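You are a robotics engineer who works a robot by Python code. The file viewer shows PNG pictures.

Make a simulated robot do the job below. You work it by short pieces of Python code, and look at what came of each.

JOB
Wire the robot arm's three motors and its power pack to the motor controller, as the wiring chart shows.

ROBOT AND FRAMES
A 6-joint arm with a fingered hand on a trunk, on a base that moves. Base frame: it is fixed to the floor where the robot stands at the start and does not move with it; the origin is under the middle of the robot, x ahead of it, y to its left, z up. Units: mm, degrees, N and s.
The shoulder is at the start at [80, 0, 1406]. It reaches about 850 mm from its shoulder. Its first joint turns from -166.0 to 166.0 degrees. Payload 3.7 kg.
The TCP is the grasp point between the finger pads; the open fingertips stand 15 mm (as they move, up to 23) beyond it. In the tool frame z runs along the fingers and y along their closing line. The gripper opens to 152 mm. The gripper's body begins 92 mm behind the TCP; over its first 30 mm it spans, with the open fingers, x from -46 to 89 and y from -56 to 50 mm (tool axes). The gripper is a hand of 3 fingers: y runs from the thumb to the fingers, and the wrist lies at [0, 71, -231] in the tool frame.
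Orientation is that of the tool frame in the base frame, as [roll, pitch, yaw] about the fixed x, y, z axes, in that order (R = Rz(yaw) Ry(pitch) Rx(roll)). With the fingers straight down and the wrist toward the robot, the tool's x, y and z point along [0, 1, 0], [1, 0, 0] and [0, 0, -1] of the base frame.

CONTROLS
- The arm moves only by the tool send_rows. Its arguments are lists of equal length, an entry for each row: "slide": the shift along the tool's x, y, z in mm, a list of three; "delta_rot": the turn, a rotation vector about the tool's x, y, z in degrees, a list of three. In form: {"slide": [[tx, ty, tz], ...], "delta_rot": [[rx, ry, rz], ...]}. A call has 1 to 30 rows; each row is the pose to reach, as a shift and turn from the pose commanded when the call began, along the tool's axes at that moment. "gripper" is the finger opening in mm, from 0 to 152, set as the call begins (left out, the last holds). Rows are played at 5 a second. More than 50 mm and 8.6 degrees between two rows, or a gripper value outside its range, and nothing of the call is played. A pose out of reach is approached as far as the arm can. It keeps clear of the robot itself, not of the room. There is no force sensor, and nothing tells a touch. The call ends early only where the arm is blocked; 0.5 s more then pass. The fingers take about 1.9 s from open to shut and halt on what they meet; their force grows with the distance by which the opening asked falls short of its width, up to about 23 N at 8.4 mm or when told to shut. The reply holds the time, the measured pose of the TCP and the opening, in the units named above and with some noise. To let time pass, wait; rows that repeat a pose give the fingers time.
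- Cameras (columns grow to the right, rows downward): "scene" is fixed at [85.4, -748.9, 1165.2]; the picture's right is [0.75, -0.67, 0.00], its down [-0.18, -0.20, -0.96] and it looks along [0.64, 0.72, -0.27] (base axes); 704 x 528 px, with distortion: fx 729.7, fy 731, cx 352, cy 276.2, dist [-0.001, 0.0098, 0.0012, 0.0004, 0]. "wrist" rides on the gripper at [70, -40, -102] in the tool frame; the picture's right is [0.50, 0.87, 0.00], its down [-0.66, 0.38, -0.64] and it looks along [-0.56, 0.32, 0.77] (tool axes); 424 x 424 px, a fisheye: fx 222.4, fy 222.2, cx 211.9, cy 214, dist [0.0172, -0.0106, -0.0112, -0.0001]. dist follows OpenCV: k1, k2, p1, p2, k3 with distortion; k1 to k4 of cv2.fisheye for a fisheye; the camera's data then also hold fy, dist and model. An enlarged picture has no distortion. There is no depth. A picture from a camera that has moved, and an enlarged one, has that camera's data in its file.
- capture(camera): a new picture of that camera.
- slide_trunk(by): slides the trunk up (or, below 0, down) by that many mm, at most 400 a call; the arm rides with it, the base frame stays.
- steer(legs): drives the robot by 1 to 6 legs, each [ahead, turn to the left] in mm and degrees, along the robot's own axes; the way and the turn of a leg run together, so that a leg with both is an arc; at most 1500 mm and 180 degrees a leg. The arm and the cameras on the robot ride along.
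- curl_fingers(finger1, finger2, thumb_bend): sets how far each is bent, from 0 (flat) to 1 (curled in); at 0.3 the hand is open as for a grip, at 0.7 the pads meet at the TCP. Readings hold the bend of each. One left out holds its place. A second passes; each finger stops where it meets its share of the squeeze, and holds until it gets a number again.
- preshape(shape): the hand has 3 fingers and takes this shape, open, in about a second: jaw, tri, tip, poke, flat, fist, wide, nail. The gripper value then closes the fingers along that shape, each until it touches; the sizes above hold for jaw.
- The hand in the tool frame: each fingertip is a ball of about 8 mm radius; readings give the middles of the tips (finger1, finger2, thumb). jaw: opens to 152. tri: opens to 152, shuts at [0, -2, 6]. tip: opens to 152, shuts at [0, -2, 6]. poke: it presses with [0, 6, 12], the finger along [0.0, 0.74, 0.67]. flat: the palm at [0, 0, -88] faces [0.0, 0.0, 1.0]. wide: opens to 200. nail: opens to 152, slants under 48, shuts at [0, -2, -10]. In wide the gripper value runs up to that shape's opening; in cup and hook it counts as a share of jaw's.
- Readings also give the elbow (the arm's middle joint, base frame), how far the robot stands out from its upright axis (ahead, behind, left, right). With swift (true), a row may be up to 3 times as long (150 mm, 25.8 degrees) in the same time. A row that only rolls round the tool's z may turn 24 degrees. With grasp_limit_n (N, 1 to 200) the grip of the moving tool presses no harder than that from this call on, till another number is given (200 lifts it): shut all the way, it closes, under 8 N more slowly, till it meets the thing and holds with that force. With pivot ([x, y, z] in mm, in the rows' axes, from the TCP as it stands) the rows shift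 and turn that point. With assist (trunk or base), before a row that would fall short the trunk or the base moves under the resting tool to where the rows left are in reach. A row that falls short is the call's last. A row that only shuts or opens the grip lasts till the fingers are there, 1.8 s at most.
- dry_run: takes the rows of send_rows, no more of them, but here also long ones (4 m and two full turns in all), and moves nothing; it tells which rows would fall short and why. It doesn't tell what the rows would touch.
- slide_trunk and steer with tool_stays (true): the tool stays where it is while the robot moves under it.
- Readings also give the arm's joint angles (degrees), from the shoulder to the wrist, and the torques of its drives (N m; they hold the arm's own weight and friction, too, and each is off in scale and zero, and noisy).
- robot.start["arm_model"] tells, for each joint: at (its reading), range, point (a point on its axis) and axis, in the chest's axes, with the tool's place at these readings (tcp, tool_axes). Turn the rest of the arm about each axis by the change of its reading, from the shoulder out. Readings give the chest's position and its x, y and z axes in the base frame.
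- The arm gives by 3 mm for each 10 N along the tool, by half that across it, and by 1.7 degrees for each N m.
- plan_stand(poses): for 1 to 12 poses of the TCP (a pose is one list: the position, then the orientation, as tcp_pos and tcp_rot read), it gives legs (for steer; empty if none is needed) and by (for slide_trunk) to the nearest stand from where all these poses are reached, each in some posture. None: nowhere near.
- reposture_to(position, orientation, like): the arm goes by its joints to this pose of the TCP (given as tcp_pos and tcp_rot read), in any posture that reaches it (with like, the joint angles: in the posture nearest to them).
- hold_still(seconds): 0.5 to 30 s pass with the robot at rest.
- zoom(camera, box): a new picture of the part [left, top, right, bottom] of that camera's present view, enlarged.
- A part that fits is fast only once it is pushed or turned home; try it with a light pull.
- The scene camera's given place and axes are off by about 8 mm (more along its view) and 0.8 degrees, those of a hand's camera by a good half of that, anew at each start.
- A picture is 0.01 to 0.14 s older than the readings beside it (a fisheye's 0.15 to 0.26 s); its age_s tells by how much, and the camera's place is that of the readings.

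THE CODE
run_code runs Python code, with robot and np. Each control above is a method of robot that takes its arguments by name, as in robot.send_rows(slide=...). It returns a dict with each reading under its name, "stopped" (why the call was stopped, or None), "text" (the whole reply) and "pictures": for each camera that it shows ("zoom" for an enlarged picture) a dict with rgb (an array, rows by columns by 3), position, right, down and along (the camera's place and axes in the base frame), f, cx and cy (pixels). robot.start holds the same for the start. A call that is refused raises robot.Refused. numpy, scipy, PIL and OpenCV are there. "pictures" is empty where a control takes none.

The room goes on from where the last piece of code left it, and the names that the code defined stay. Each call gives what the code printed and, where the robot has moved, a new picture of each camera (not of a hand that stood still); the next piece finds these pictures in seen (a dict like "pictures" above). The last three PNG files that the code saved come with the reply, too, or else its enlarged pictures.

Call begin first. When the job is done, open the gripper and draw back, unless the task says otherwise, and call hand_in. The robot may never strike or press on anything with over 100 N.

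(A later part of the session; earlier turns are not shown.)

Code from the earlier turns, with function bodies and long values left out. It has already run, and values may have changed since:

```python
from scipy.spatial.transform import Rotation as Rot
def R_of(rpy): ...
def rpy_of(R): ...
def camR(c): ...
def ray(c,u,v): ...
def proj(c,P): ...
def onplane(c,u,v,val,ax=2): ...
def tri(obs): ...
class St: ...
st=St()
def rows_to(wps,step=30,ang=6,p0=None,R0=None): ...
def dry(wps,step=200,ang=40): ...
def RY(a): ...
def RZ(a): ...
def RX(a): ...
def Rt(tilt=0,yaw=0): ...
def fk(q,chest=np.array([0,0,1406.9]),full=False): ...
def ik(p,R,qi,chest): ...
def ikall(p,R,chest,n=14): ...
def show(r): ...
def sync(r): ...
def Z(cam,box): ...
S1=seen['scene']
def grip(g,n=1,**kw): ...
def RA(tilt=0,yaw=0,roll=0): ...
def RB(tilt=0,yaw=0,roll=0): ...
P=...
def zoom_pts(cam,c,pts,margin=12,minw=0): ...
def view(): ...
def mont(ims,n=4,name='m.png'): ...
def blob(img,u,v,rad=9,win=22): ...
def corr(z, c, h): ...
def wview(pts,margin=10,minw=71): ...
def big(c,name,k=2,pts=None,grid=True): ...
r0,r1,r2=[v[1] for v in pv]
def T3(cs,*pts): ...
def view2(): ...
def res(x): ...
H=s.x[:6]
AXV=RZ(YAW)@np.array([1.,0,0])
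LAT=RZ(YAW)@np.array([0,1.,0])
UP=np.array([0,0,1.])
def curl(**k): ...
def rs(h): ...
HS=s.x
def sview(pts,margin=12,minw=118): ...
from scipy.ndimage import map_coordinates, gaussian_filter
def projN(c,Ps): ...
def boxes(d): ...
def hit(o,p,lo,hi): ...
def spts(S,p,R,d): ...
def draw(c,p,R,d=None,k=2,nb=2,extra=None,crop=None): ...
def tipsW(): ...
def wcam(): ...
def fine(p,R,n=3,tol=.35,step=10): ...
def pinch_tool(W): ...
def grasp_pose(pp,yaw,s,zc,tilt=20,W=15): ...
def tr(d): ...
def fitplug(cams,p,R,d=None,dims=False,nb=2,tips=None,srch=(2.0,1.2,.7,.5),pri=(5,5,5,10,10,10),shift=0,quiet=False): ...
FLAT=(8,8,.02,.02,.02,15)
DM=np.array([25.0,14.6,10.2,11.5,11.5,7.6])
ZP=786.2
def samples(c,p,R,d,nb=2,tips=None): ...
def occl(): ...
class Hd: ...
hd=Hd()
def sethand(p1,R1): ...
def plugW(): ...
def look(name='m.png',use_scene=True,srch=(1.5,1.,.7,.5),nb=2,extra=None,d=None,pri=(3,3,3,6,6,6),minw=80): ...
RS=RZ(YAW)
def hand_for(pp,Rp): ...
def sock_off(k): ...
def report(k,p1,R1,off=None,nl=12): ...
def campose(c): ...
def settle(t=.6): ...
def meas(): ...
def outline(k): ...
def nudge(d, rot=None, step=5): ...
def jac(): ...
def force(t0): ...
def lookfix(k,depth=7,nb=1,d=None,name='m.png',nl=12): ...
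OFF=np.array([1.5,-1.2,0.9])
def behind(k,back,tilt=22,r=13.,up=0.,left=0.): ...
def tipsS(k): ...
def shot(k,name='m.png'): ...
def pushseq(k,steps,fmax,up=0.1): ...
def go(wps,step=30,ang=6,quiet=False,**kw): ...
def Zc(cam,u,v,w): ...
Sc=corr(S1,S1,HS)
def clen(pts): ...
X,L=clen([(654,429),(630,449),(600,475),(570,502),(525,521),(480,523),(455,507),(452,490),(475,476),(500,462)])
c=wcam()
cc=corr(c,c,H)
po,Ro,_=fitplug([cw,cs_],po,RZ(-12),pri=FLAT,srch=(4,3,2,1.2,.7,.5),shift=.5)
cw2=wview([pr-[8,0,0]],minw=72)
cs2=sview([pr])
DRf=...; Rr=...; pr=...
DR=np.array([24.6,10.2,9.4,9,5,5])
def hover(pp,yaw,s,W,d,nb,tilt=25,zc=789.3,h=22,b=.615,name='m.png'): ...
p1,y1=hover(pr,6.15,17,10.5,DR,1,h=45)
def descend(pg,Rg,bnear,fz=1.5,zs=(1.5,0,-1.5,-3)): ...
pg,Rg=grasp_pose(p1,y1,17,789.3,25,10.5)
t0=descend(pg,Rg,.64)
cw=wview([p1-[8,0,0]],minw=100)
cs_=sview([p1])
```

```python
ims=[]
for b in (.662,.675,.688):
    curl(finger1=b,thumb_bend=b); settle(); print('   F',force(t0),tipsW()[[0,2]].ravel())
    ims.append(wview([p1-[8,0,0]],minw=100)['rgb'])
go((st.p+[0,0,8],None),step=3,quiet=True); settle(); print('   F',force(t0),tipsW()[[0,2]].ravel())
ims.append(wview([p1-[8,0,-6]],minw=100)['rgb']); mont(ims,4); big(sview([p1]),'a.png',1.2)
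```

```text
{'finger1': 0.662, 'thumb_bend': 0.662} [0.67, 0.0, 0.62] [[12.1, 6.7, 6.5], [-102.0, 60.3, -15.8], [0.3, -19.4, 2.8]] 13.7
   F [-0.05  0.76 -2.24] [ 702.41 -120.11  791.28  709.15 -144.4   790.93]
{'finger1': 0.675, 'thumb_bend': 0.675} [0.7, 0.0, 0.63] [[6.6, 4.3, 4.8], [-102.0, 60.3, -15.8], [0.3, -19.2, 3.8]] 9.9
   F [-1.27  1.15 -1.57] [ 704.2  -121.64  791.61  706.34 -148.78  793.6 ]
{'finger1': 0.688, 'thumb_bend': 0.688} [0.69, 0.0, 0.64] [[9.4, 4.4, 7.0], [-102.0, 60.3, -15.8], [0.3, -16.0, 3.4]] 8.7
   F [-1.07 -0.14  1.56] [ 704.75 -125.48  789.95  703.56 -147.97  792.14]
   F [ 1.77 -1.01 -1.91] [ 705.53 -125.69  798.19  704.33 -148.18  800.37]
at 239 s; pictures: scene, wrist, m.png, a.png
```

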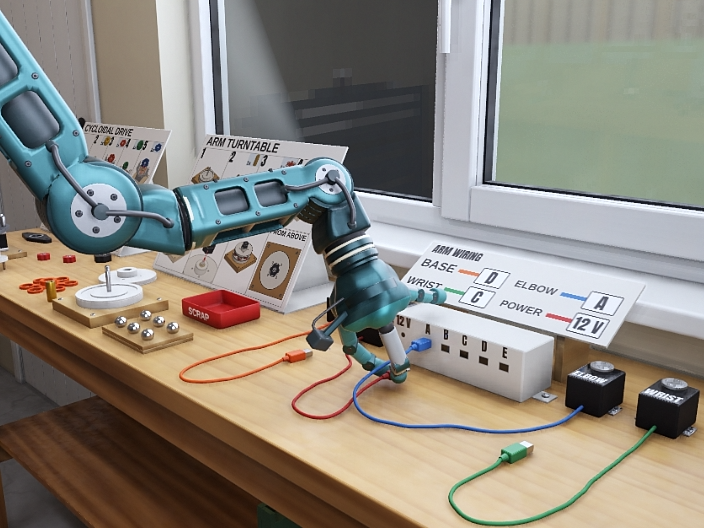

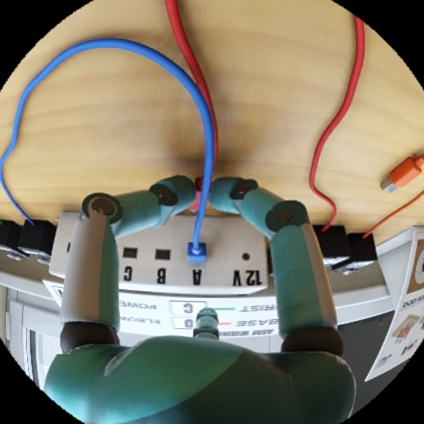

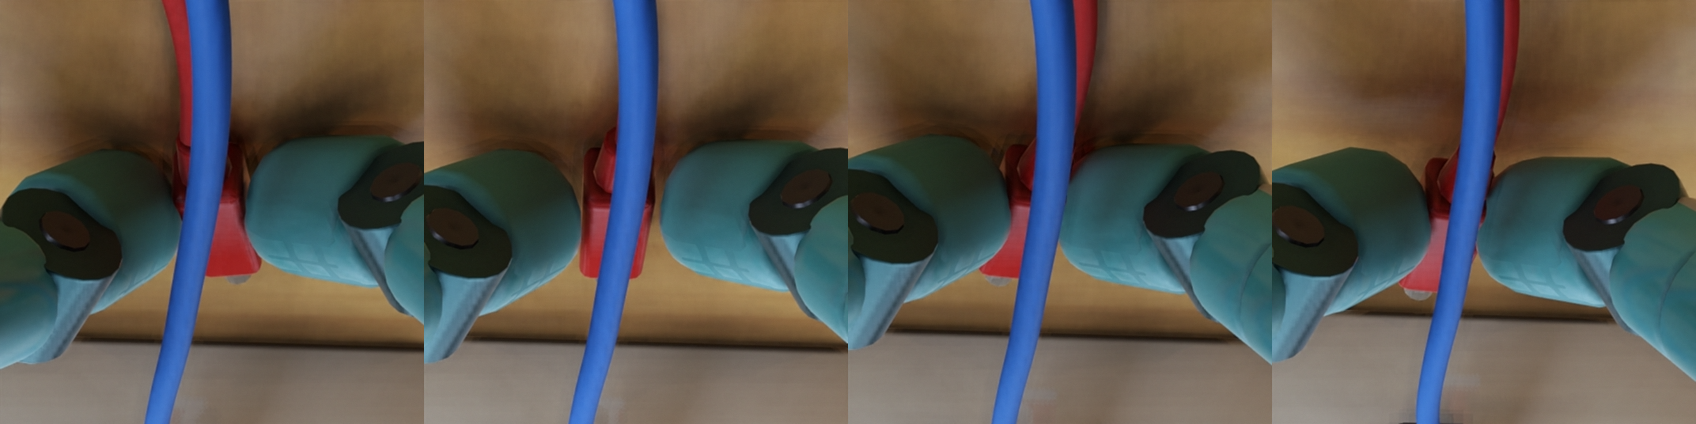

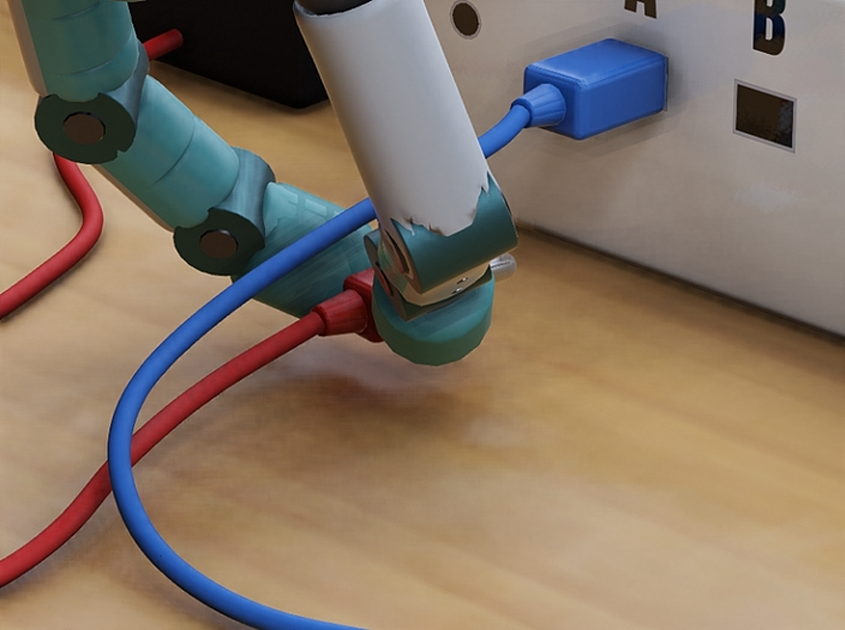

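```python
go((st.p+[6,46,-2],RZ(6)@st.R),step=6,ang=2,quiet=True); settle(); t0=np.array(st.last['joint torques'])
for dz in (-3,-1.5,-1.5):
    go((st.p+[0,0,dz],None),quiet=True); settle(); F=force(t0); print(F,tipsW().ravel())
    if F[2]<-1: break
a=sview([[720,-100,795]],minw=150)
go((st.p+[0,0,1.2],None),quiet=True)
curl(finger1=.645,thumb_bend=.635)
go((st.p+[0,0,2],None),quiet=True)
curl(finger1=.61,thumb_bend=.61); settle()
b=sview([[720,-100,795]],minw=150); mont([a['rgb'],b['rgb']],2)
```

```text
[-1.42  0.52  0.84] [ 711.49  -79.68  793.64  813.86  -65.79  867.01  712.51 -102.17  795.86]
[-1.21 -0.07  1.28] [ 711.71  -79.62  791.92  813.81  -65.62  865.65  712.74 -102.12  794.15]
[ 0.1  -0.24 -0.06] [ 712.23  -80.63  791.84  814.46  -66.69  865.41  713.25 -103.12  794.08]
{'finger1': 0.645, 'thumb_bend': 0.635} [0.64, 0.0, 0.63] [[16.7, 10.0, 5.2], [-102.0, 60.3, -15.8], [-0.2, -17.5, 3.1]] 18.0
{'finger1': 0.61, 'thumb_bend': 0.61} [0.61, 0.0, 0.63] [[21.4, 12.1, 5.9], [-102.0, 60.3, -15.8], [0.0, -19.9, 4.5]] 23.8
at 250 s; pictures: scene, wrist, m.png
```

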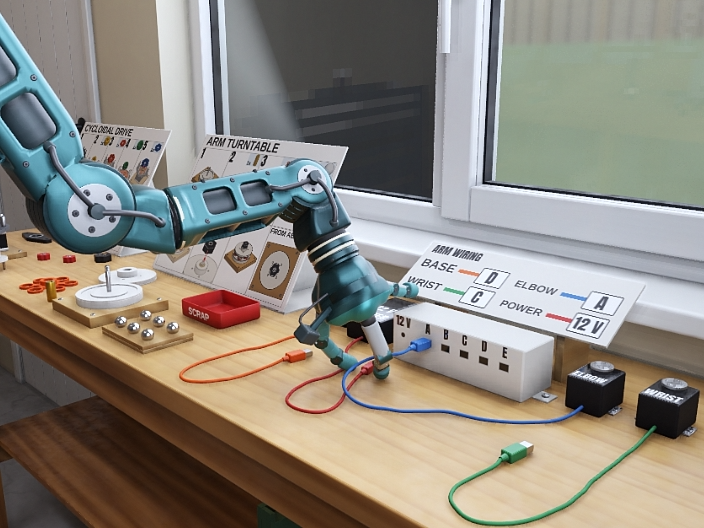

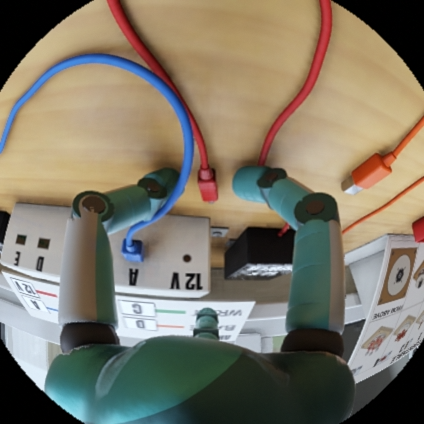

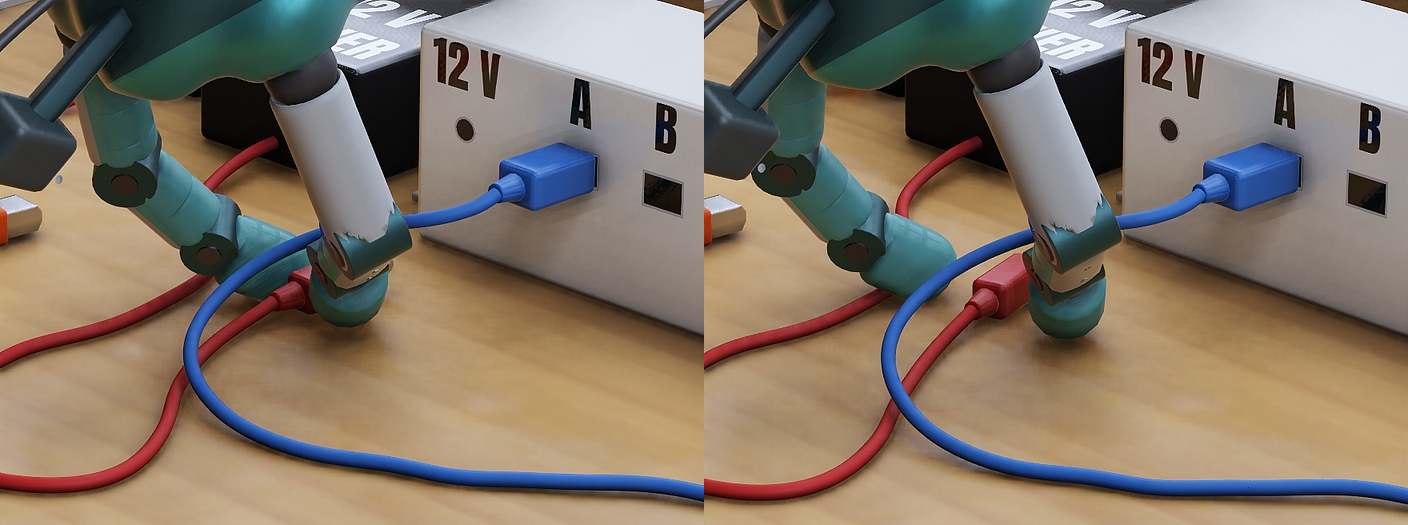

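```python
go([(st.p+[0,-5,7],None),(st.p+[-2,-14,15],None),(st.p+[-4,-44,17],RB(25,3))],step=5,ang=2,quiet=True)
curl(finger1=.59,thumb_bend=.59); a=wcam()
go((st.p+[-5,0,60],None),step=8,quiet=True); settle()
b=sview([[740,-115,805]],minw=130); big(b,'a.png',1.5); mont([a['rgb']])
```

```text
{'finger1': 0.59, 'thumb_bend': 0.59} [0.59, 0.0, 0.59] [[24.5, 14.2, 6.2], [-102.0, 60.3, -15.8], [0.1, -29.0, 6.3]] 35.7
at 256 s; pictures: scene, wrist, a.png, m.png
```

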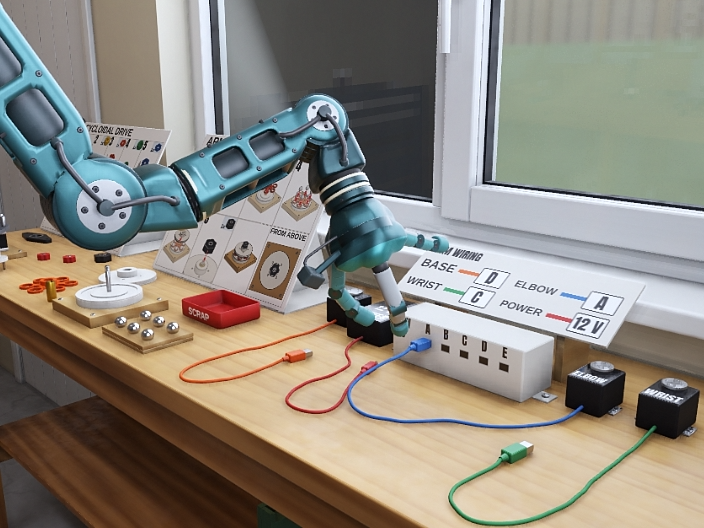

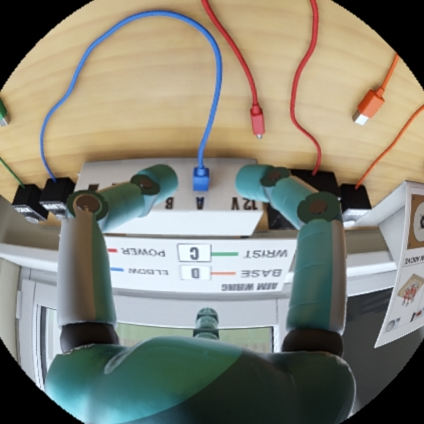

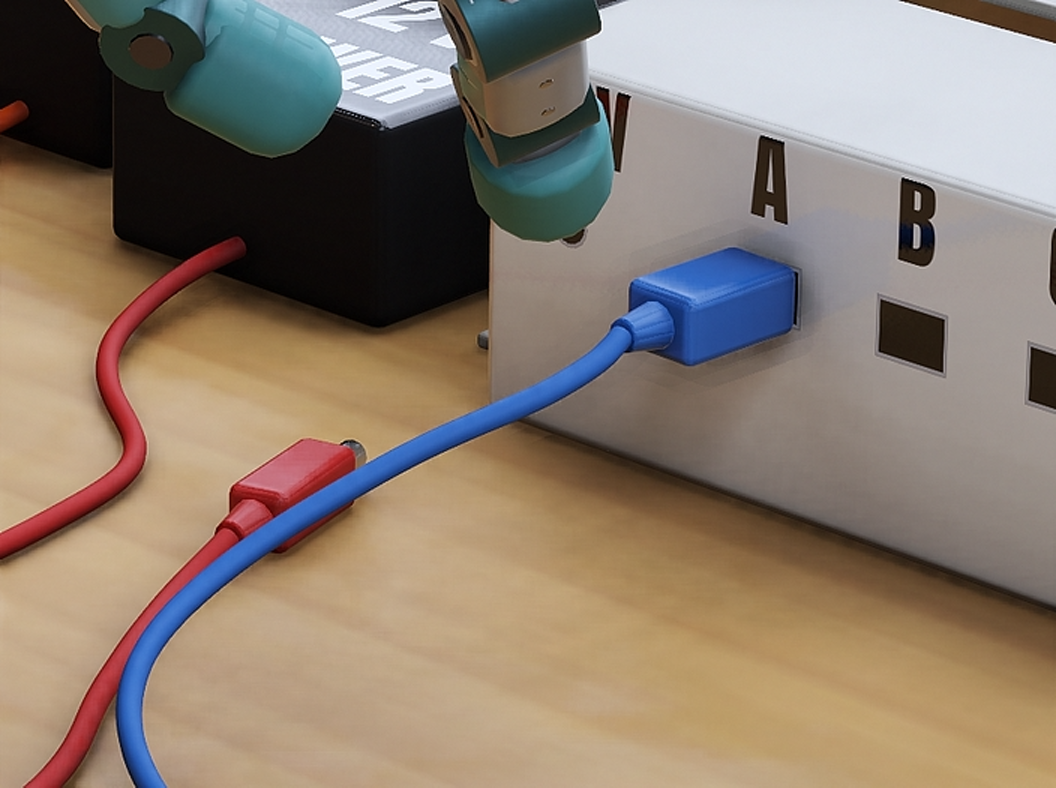

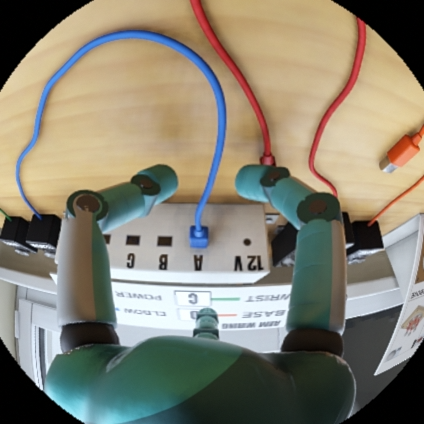

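```python
pg,Rg=grasp_pose(po,-5.6,21,791.5,24,15)
print(dry([(pg+[20,-50,55],Rg),(pg+[0,0,30],Rg),(pg,Rg)],30,8))
```

```text
every row is in reach
fingertips at the last pose, as now bent (base frame): [[656.0, 37.0, 791.0], [766.0, 1.0, 865.0], [651.0, -13.0, 790.0]]
at 256 s; pictures: scene, wrist
```

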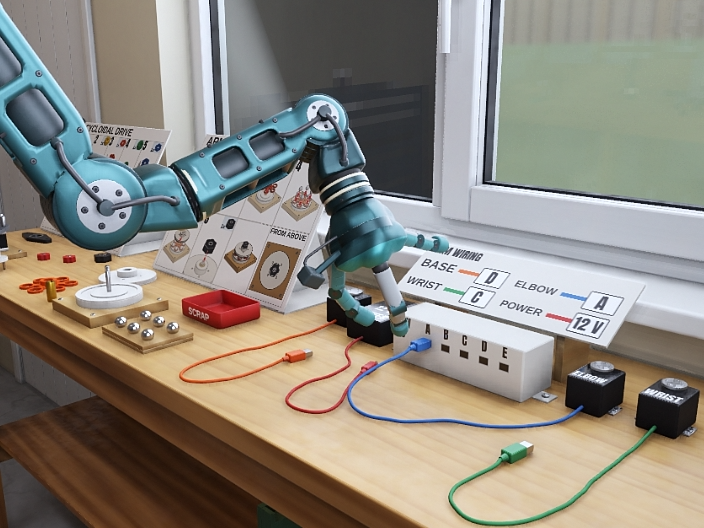

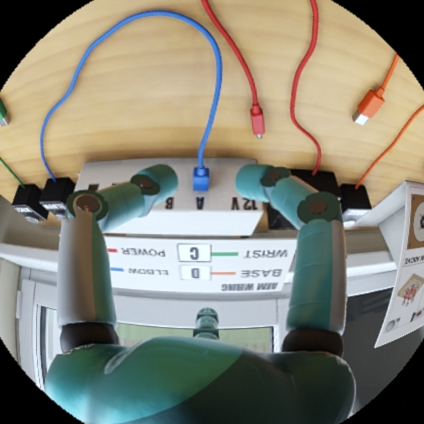

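```python
go([(pg+[20,-50,55],Rg),(pg+[0,0,35],Rg)],quiet=True,step=20)
curl(finger1=.615,thumb_bend=.615)
p1,y1=hover(po,-5.6,21,15,DM,2,tilt=24,zc=791.5,h=22,name='a.png')
pg,Rg=grasp_pose(p1,y1,21,791.5,24,15)
t0=descend(pg,Rg,.63,fz=1.0,zs=(3,1.8,.6,-.6,-1.8))
cw=wview([p1-[8,0,0]],minw=100); cs_=sview([p1]); mont([big(cw,None,1.5,tipsW()),big(cs_,None,1.2,tipsW())],2)
```

```text
{'finger1': 0.615, 'thumb_bend': 0.615} [0.61, 0.0, 0.61] [[21.9, 13.3, 6.3], [-102.0, 60.3, -15.8], [0.4, -24.6, 5.6]] 29.4
fit p [677.98  11.09 786.2 ] rpy [ 0.    0.   -4.75]  n 95 med 0.06 
m-cmd [ 0.98 -0.16  0.91]
err [ 0.88 -0.24 -1.55]
{'finger1': 0.63, 'thumb_bend': 0.63} [0.63, 0.0, 0.63] [[18.6, 11.0, 5.8], [-102.0, 60.3, -15.8], [-0.3, -21.6, 6.1]] 22.6
3 F [ 1.18 -0.74 -0.72] [656.99  31.75 795.7  764.16   5.45 868.27 654.2   -5.83 795.36]
1.8 F [ 0.31 -0.13 -0.46] [657.26  32.08 794.61 764.36   5.85 867.29 654.49  -5.5  794.27]
0.6 F [ 0.39  0.38 -0.73] [655.93  31.92 793.86 763.13   5.52 866.36 653.08  -5.65 793.58]
-0.6 F [ 2.13 -0.42 -2.44] [657.88  31.48 793.29 765.04   5.38 865.91 654.77  -5.63 792.52]
at 268 s; pictures: scene, wrist, a.png, m.png
```

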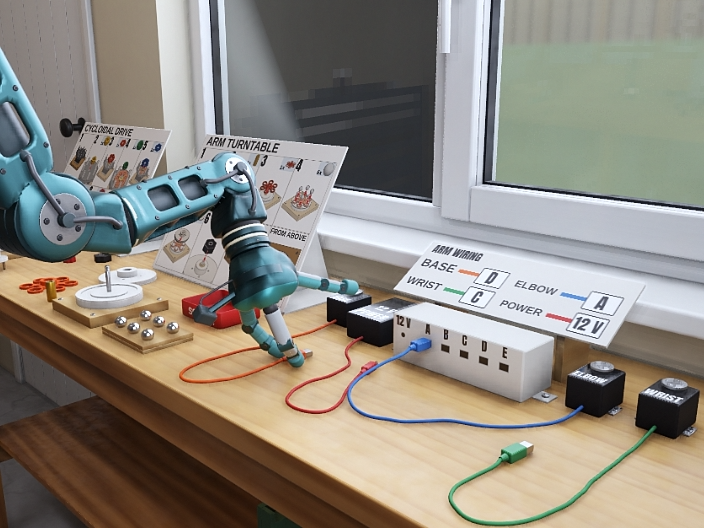

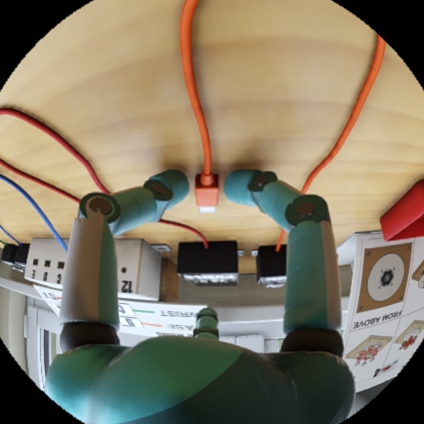

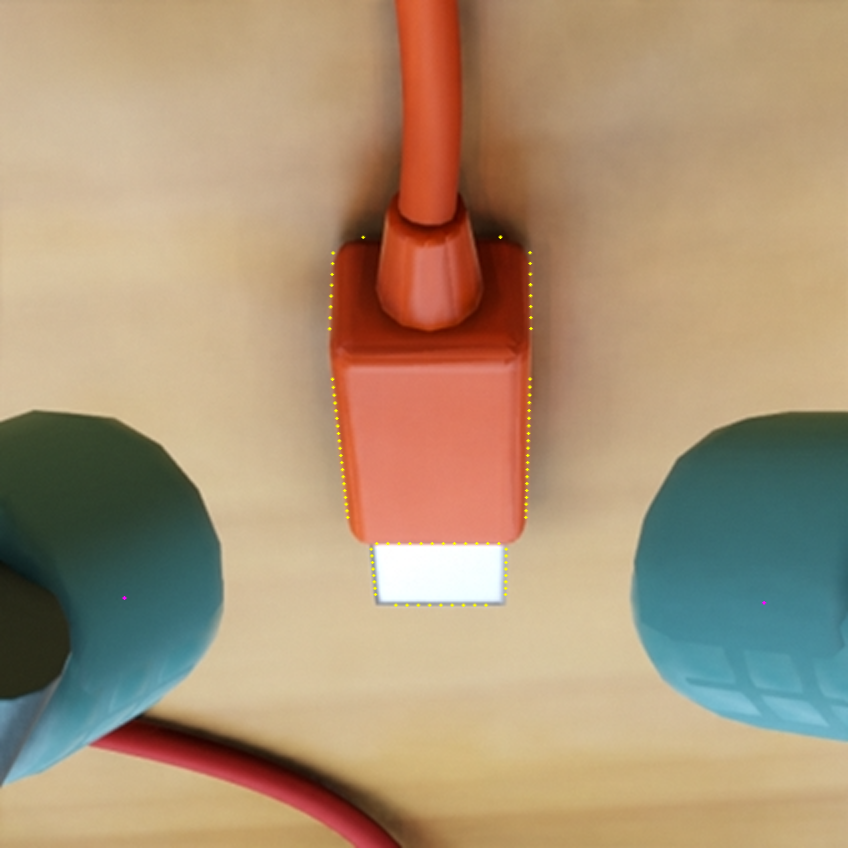

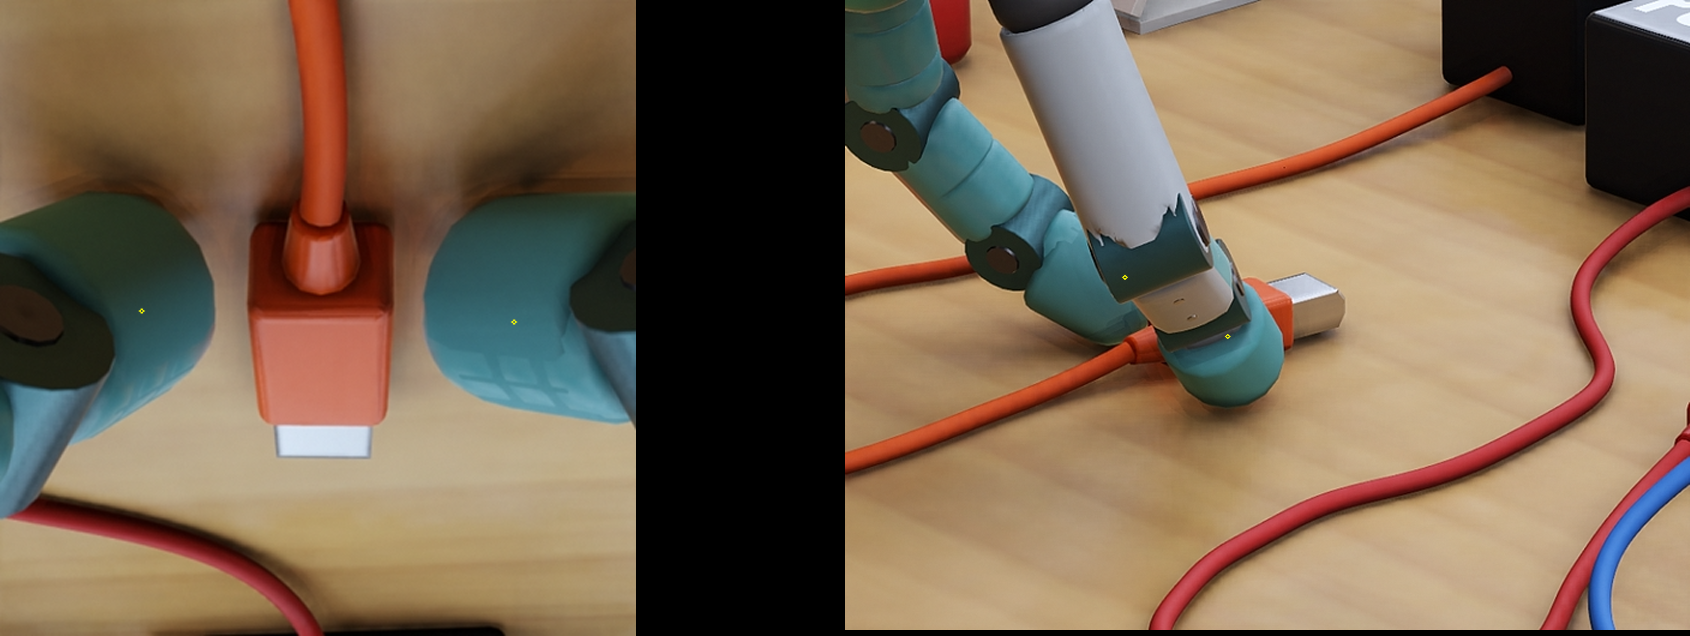

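```python
ims=[]
for b in (.657,.674):
    curl(finger1=b,thumb_bend=b); settle(); print('   F',force(t0),tipsW()[[0,2]].ravel())
    cw=wview([p1-[8,0,0]],minw=90); ims.append(cw['rgb'])
p2,R2,_=fitplug([cw],p1+[1.5,0,0],RZ(y1),pri=(3,3,.5,5,1,6),srch=(2.5,1.5,1,.7,.5),tips=occl()); sethand(p2,R2)
go((st.p+[0,0,25],None),step=4,quiet=True); settle(1); print('   F',force(t0),tipsW()[[0,2]].ravel())
look(pri=(1.5,1.5,1.5,5,5,5)); look(pri=(1.5,1.5,1.5,5,5,5),srch=(.8,.5)); mont(ims,2,'a.png')
```

```text
{'finger1': 0.657, 'thumb_bend': 0.657} [0.65, 0.0, 0.64] [[16.4, 9.1, 6.5], [-102.0, 60.3, -15.8], [-1.0, -18.3, 5.4]] 16.0
   F [ 0.36 -0.31 -0.87] [658.83  28.64 793.06 657.09  -3.75 794.6 ]
{'finger1': 0.674, 'thumb_bend': 0.674} [0.66, 0.0, 0.66] [[13.1, 7.3, 7.0], [-102.0, 60.3, -15.8], [-0.2, -14.5, 5.5]] 11.2
   F [ 0.25 -0.49 -0.99] [660.55  25.41 793.58 658.5   -0.04 795.18]
fit p [677.16   8.57 786.2 ] rpy [ -1.73  -0.11 -10.19]  n 25 med 0.15 
in hand [-6.15  0.53 21.04] [-2.21  4.06 -5.72]
   F [ 0.36 -0.03 -0.35] [659.51  27.27 816.56 657.32   0.7  818.67]
fit p [674.82   9.45 809.82] rpy [ -6.2   -4.71 -11.47]  n 52 med 0.14 [-0.    0.06 -0.03  0.05]
in hand [-5.25  0.06 20.46] [-6.78 -0.54 -6.97]
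fit p [674.54   9.49 809.89] rpy [ -7.54  -5.35 -11.25]  n 50 med 0.12 [ 0.    0.04 -0.02  0.04]
in hand [-5.05 -0.04 20.28] [-8.1  -1.18 -6.74]
at 274 s; pictures: scene, wrist, m.png, a.png
```

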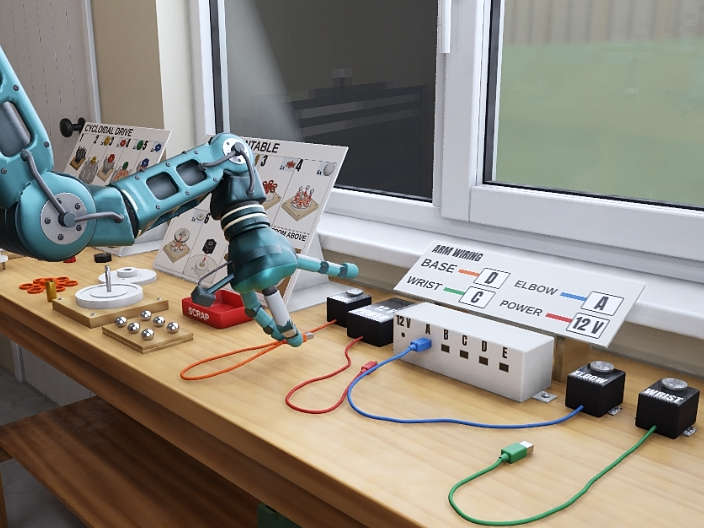

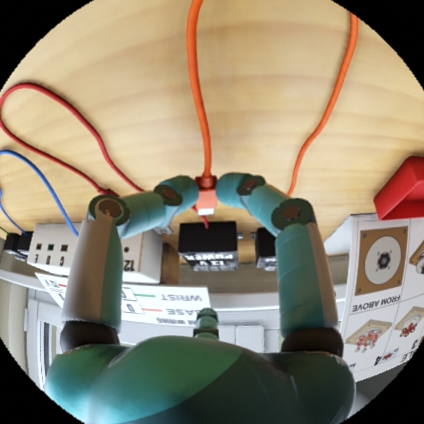

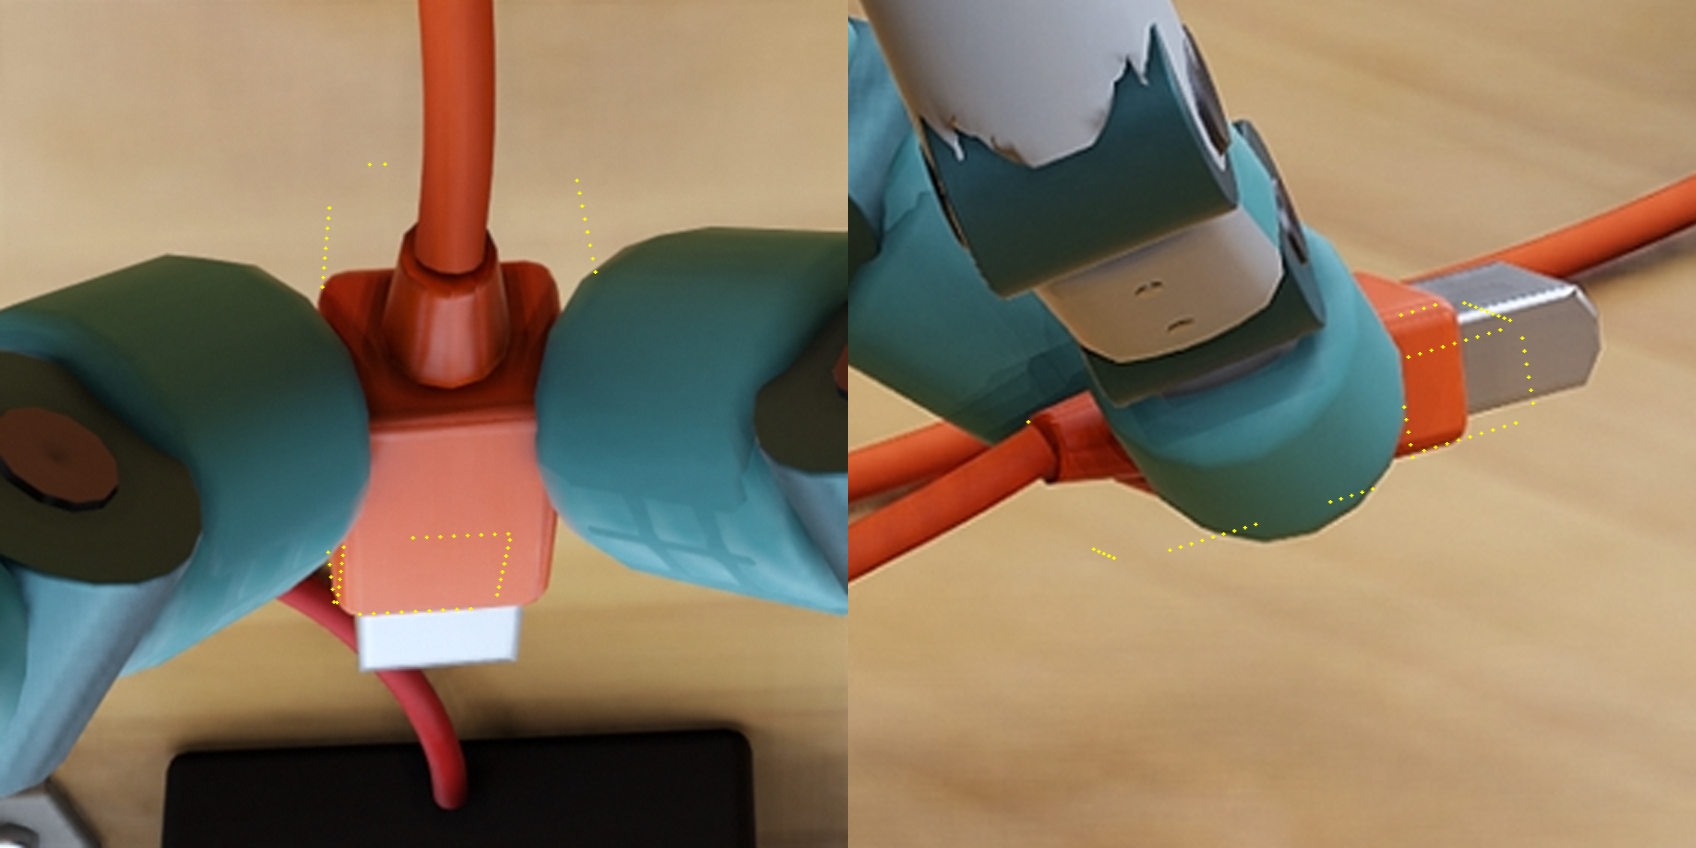

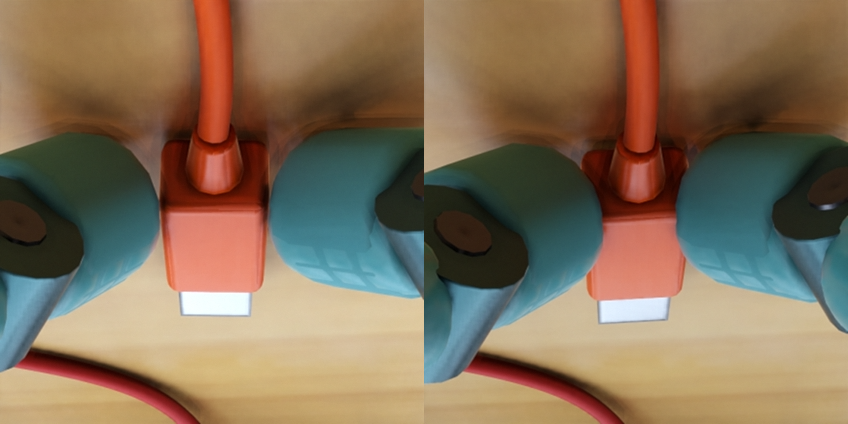

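```python
def score(cams,p,R,d,nb,oc):
    sc=[]
    for c in cams:
        S=samples(c,p,R,d,nb,oc)
        if not S: continue
        g=gaussian_filter(c['rgb'].astype(float),(1.2,1.2,0));X=spts(S,p,R,d);U=projN(c,X);T=projN(c,X+np.array([R[:,s[1]] for s in S]))-U;T/=np.linalg.norm(T,axis=1)[:,None];N=np.stack([-T[:,1],T[:,0]],1)
        f=lambda A:np.stack([map_coordinates(g[...,k],[A[:,1],A[:,0]],order=1,mode='nearest') for k in range(3)],1)
        sc.append(np.minimum(np.linalg.norm(f(U+2*N)-f(U-2*N),axis=1),40).mean())
    return np.mean(sc)
def multistart(pe,Re,d=None,nb=2,n=14,sp=(2.5,1,1.5),sa=3):
    d=DM if d is None else d
    cw=wview([pe-5*Re[:,0]],minw=80); cs_=sview([pe]); oc=occl(); g=np.random.default_rng(1);out=[]
    for i in range(n):
        p=pe+Re@(g.normal(size=3)*sp)*(i>0);R=Re@Rot.from_rotvec(np.radians(g.normal(size=3)*sa*(i>0))).as_matrix()
        try: p,R,_=fitplug([cw,cs_],p,R,d=d,nb=nb,tips=oc,srch=(2,1.2,.7),pri=(3,3,3,5,5,5),shift=.15,quiet=True)
        except Exception as ex: continue
        out.append((score([cw,cs_],p,R,d,nb,oc),p,R))
    out.sort(key=lambda o:-o[0])
    for o in out[:4]: print(round(o[0],1),o[1],rpy_of(o[2]))
    sethand(out[0][1],out[0][2])
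multistart(np.array([680.3,11.3,811.5]),R_of([-3,-3,-5]))
look(pri=(1,1,1,3,3,3),srch=(.8,.5))
```

```text
38.3 [680.49   9.82 812.  ] [-3.46 -0.64 -6.44]
38.3 [680.53   9.83 811.98] [-3.45 -0.85 -6.55]
38.3 [680.5    9.85 811.99] [-3.47 -0.85 -6.59]
38.2 [680.53   9.83 811.98] [-3.45 -0.81 -6.52]
in hand [-10.06   3.78  20.78] [-3.68  3.56 -1.97]
fit p [680.47   9.78 812.  ] rpy [-3.65 -0.56 -6.53]  n 106 med 0.09 [ 0.01  0.09 -0.02  0.08]
in hand [-10.07   3.74  20.77] [-3.87  3.64 -2.05]
at 274 s; pictures: m.png
```

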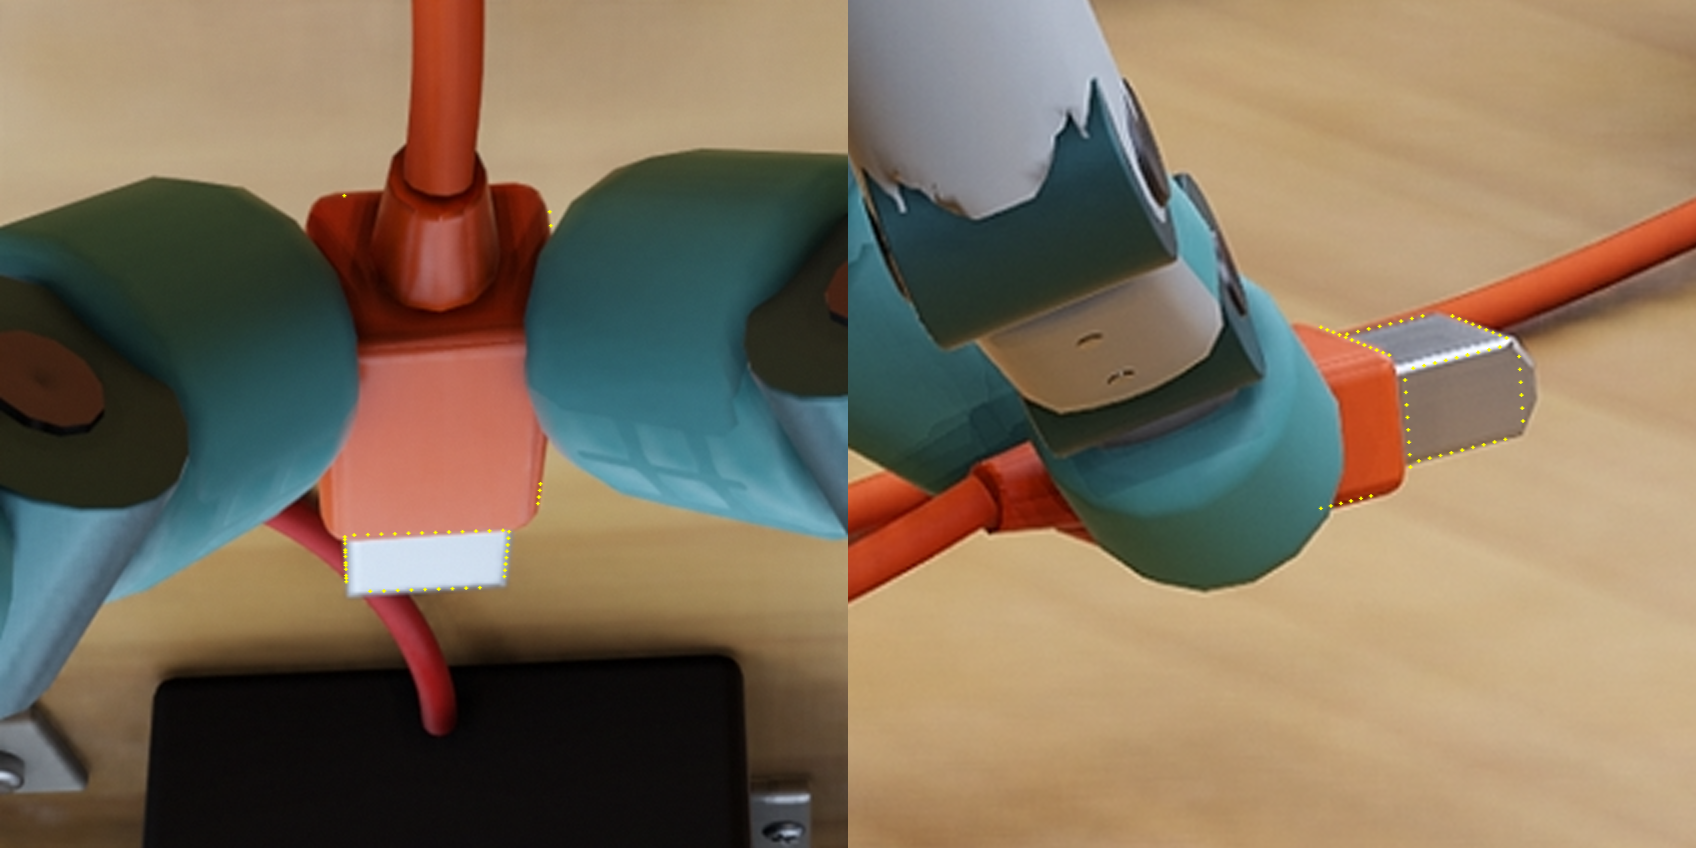

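```python
w=[hand_for([680,-20,835],RZ(-4)),hand_for([685,-120,850],RZ(-2)),hand_for([690,-230,848],RS),hand_for(P['D']-AXV*55+UP*4,RS)]
w=[(p-OFF,R) for p,R in w]
print(dry(w,40,8)[:200])
go(w,step=10,ang=2); settle(1)
p1,R1=look(pri=(1.5,1.5,1.5,4,4,4)); report('D',p1,R1)
```

```text
every row is in reach
fingertips at the last pose, as now bent (base frame): [[699.0, -216.0, 830.0], [808.0, -224.0, 902.0], [701.0, -243.0, 831.0]]
t 281.7 tcp [705.8, -230.2, 838.7] [164.5, 18.4, 151.7] gap 11.2 q [24.1, 29.3, 0.0, 69.7, -25.9, -83.4, -82.2] stopped None
fit p [ 724.77 -227.14  824.82] rpy [-1.48 -1.72  2.9 ]  n 64 med 0.13 [ 0.02  0.15 -0.03  0.15]
in hand [-10.89   4.3   21.72] [-5.27  1.77 -1.86]
tip rel socket (depth,left,up) [-42.22   1.92   4.77] rpy [-1.48 -1.72 -0.03]
at 283 s; pictures: scene, wrist, m.png
```

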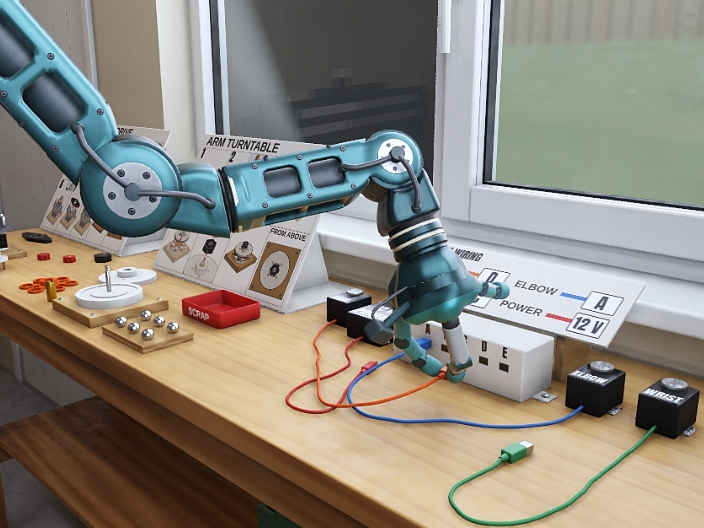

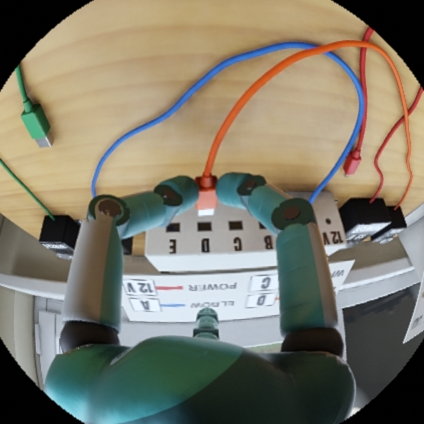

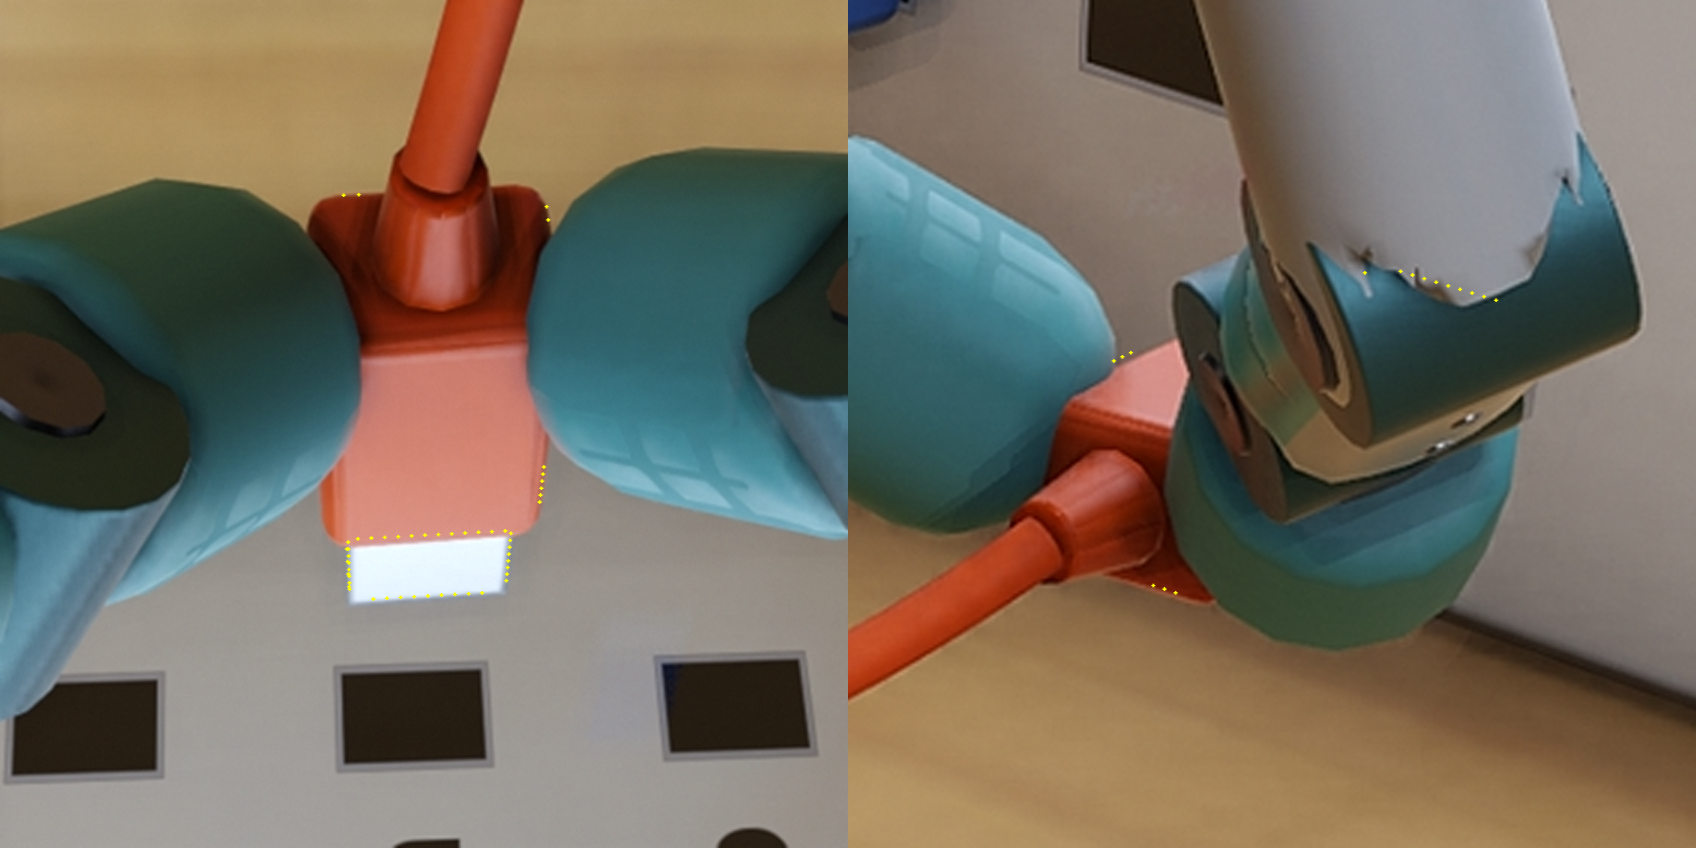

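```python
def occl():
    p,R=meas();o=[]
    for i in (0,2):
        t=np.array(st.last['fingertips'][i]);u=t[:2]/np.linalg.norm(t[:2]);e=np.r_[u*.82,-.57]
        o+=[p+R@(t+e*k) for k in (1,10,20,30,40)]
        kn=np.r_[u*52,-30.];pal=np.r_[u*45,-95.];side=np.array([-u[1],u[0],0])
        o+=[p+R@(kn+(pal-kn)*f+side*s_) for f in np.linspace(0,1,8) for s_ in(-3,3)]
    return o
hd.p=np.array([-10.07,3.74,20.77]);hd.R=RB(20).T@R_of([-3.87,3.64,-2.05])
p1,R1=look(pri=(.3,.3,.3,1,1,1),srch=(.8,.5),use_scene=False,name=None); 
def sock_seen(k,c):
    # offset (left, up) of the socket's drawn rim from the map, from the edges that are in view
    g=gaussian_filter(c['rgb'].astype(float).mean(2),.8);res={}
    def edge(pts,n):
        ts=np.arange(-2.2,2.21,.05);pr=np.mean([map_coordinates(g,projN(c,[p+n*t for t in ts])[:,::-1].T,order=1) for p in pts],0)
        dd=pr[4:]-pr[:-4];i=dd.argmax();return ts[2:-2][i],dd[i]
    if k=='12V':
        top=edge([P[k]+UP*3.3+LAT*a for a in(-.5,0,.5)],UP);l=edge([P[k]+(UP*.6+LAT*.8)*3.33],LAT);r=edge([P[k]+(UP*.6-LAT*.8)*3.33],-LAT)
    else:
        top=edge([P[k]+UP*4.7+LAT*a for a in np.linspace(-4,4,7)],UP)
        l=edge([P[k]+LAT*6.35+UP*(a+top[0]) for a in (3,3.5,4)],LAT);r=edge([P[k]-LAT*6.35+UP*(a+top[0]) for a in (3,3.5,4)],-LAT)
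    print('rim top',np.round(top,2),'left',np.round(l,2),'right',np.round(r,2))
    return np.array([0,(l[0]-r[0])/2,top[0]])
def align(k,depth,nl=12,d=None,nb=2,rot=True):
    pe,Re=plugW(); tip=pe+Re[:,0]*nl; e=RS.T@(tip-P[k])-hd.off
    rv=np.degrees(Rot.from_matrix(RS.T@Re).as_rotvec())
    nudge([depth-e[0],-e[1],-e[2]],-rv if rot else None)
def check(k,nl=12,d=None,nb=2,**kw):
    p1,R1=look(extra=outline(k),pri=(.3,.3,.3,1,1,1),srch=(.8,.5,.4),use_scene=False,d=d,nb=nb,**kw)
    hd.off=sock_seen(k,hd.cw); return report(k,p1,R1,hd.off,nl)
hd.off=np.zeros(3)
align('D',-14); e=check('D',name=None)
align('D',-6); e=check('D')
```

```text
fit p [ 723.66 -227.24  825.59] rpy [-0.41 -0.25  3.15]  n 51 med 0.1 [0.03 0.09]
in hand [-10.25   3.99  20.56] [-4.19  3.25 -1.71]
m-cmd [ 1.79 -0.56  2.53] tq [0.26, 14.48, 0.66, 5.59, -0.49, 0.24, -0.01] [14.1, 8.4, 8.6] [-0.2, -15.2, 4.7]
fit p [ 753.98 -228.52  821.37] rpy [ 0.15 -0.88  2.98]  n 51 med 0.12 [0.01 0.05]
in hand [-10.33   4.08  20.39] [-4.49  2.56 -1.72]
rim top [-0.   43.17] left [ 0.8  40.48] right [-0.55 45.81]
tip rel socket (depth,left,up) [-13.11  -1.61   1.14] rpy [ 0.15 -0.88  0.05]
m-cmd [ 1.25 -1.47  1.49] tq [0.37, 14.76, 0.55, 5.55, -0.43, 0.25, -0.04] [14.1, 8.4, 8.6] [-0.2, -15.2, 4.7]
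fit p [ 760.51 -227.54  819.4 ] rpy [-0.45 -0.55  2.93]  n 49 med 0.06 [-0.02  0.02]
in hand [-10.37   4.04  20.29] [-4.76  2.09 -1.83]
rim top [-1.1  37.86] left [-0.5  39.48] right [ 0.75 44.36]
tip rel socket (depth,left,up) [-6.54  0.32  0.2 ] rpy [-0.45 -0.55  0.  ]
at 287 s; pictures: scene, wrist, m.png
```

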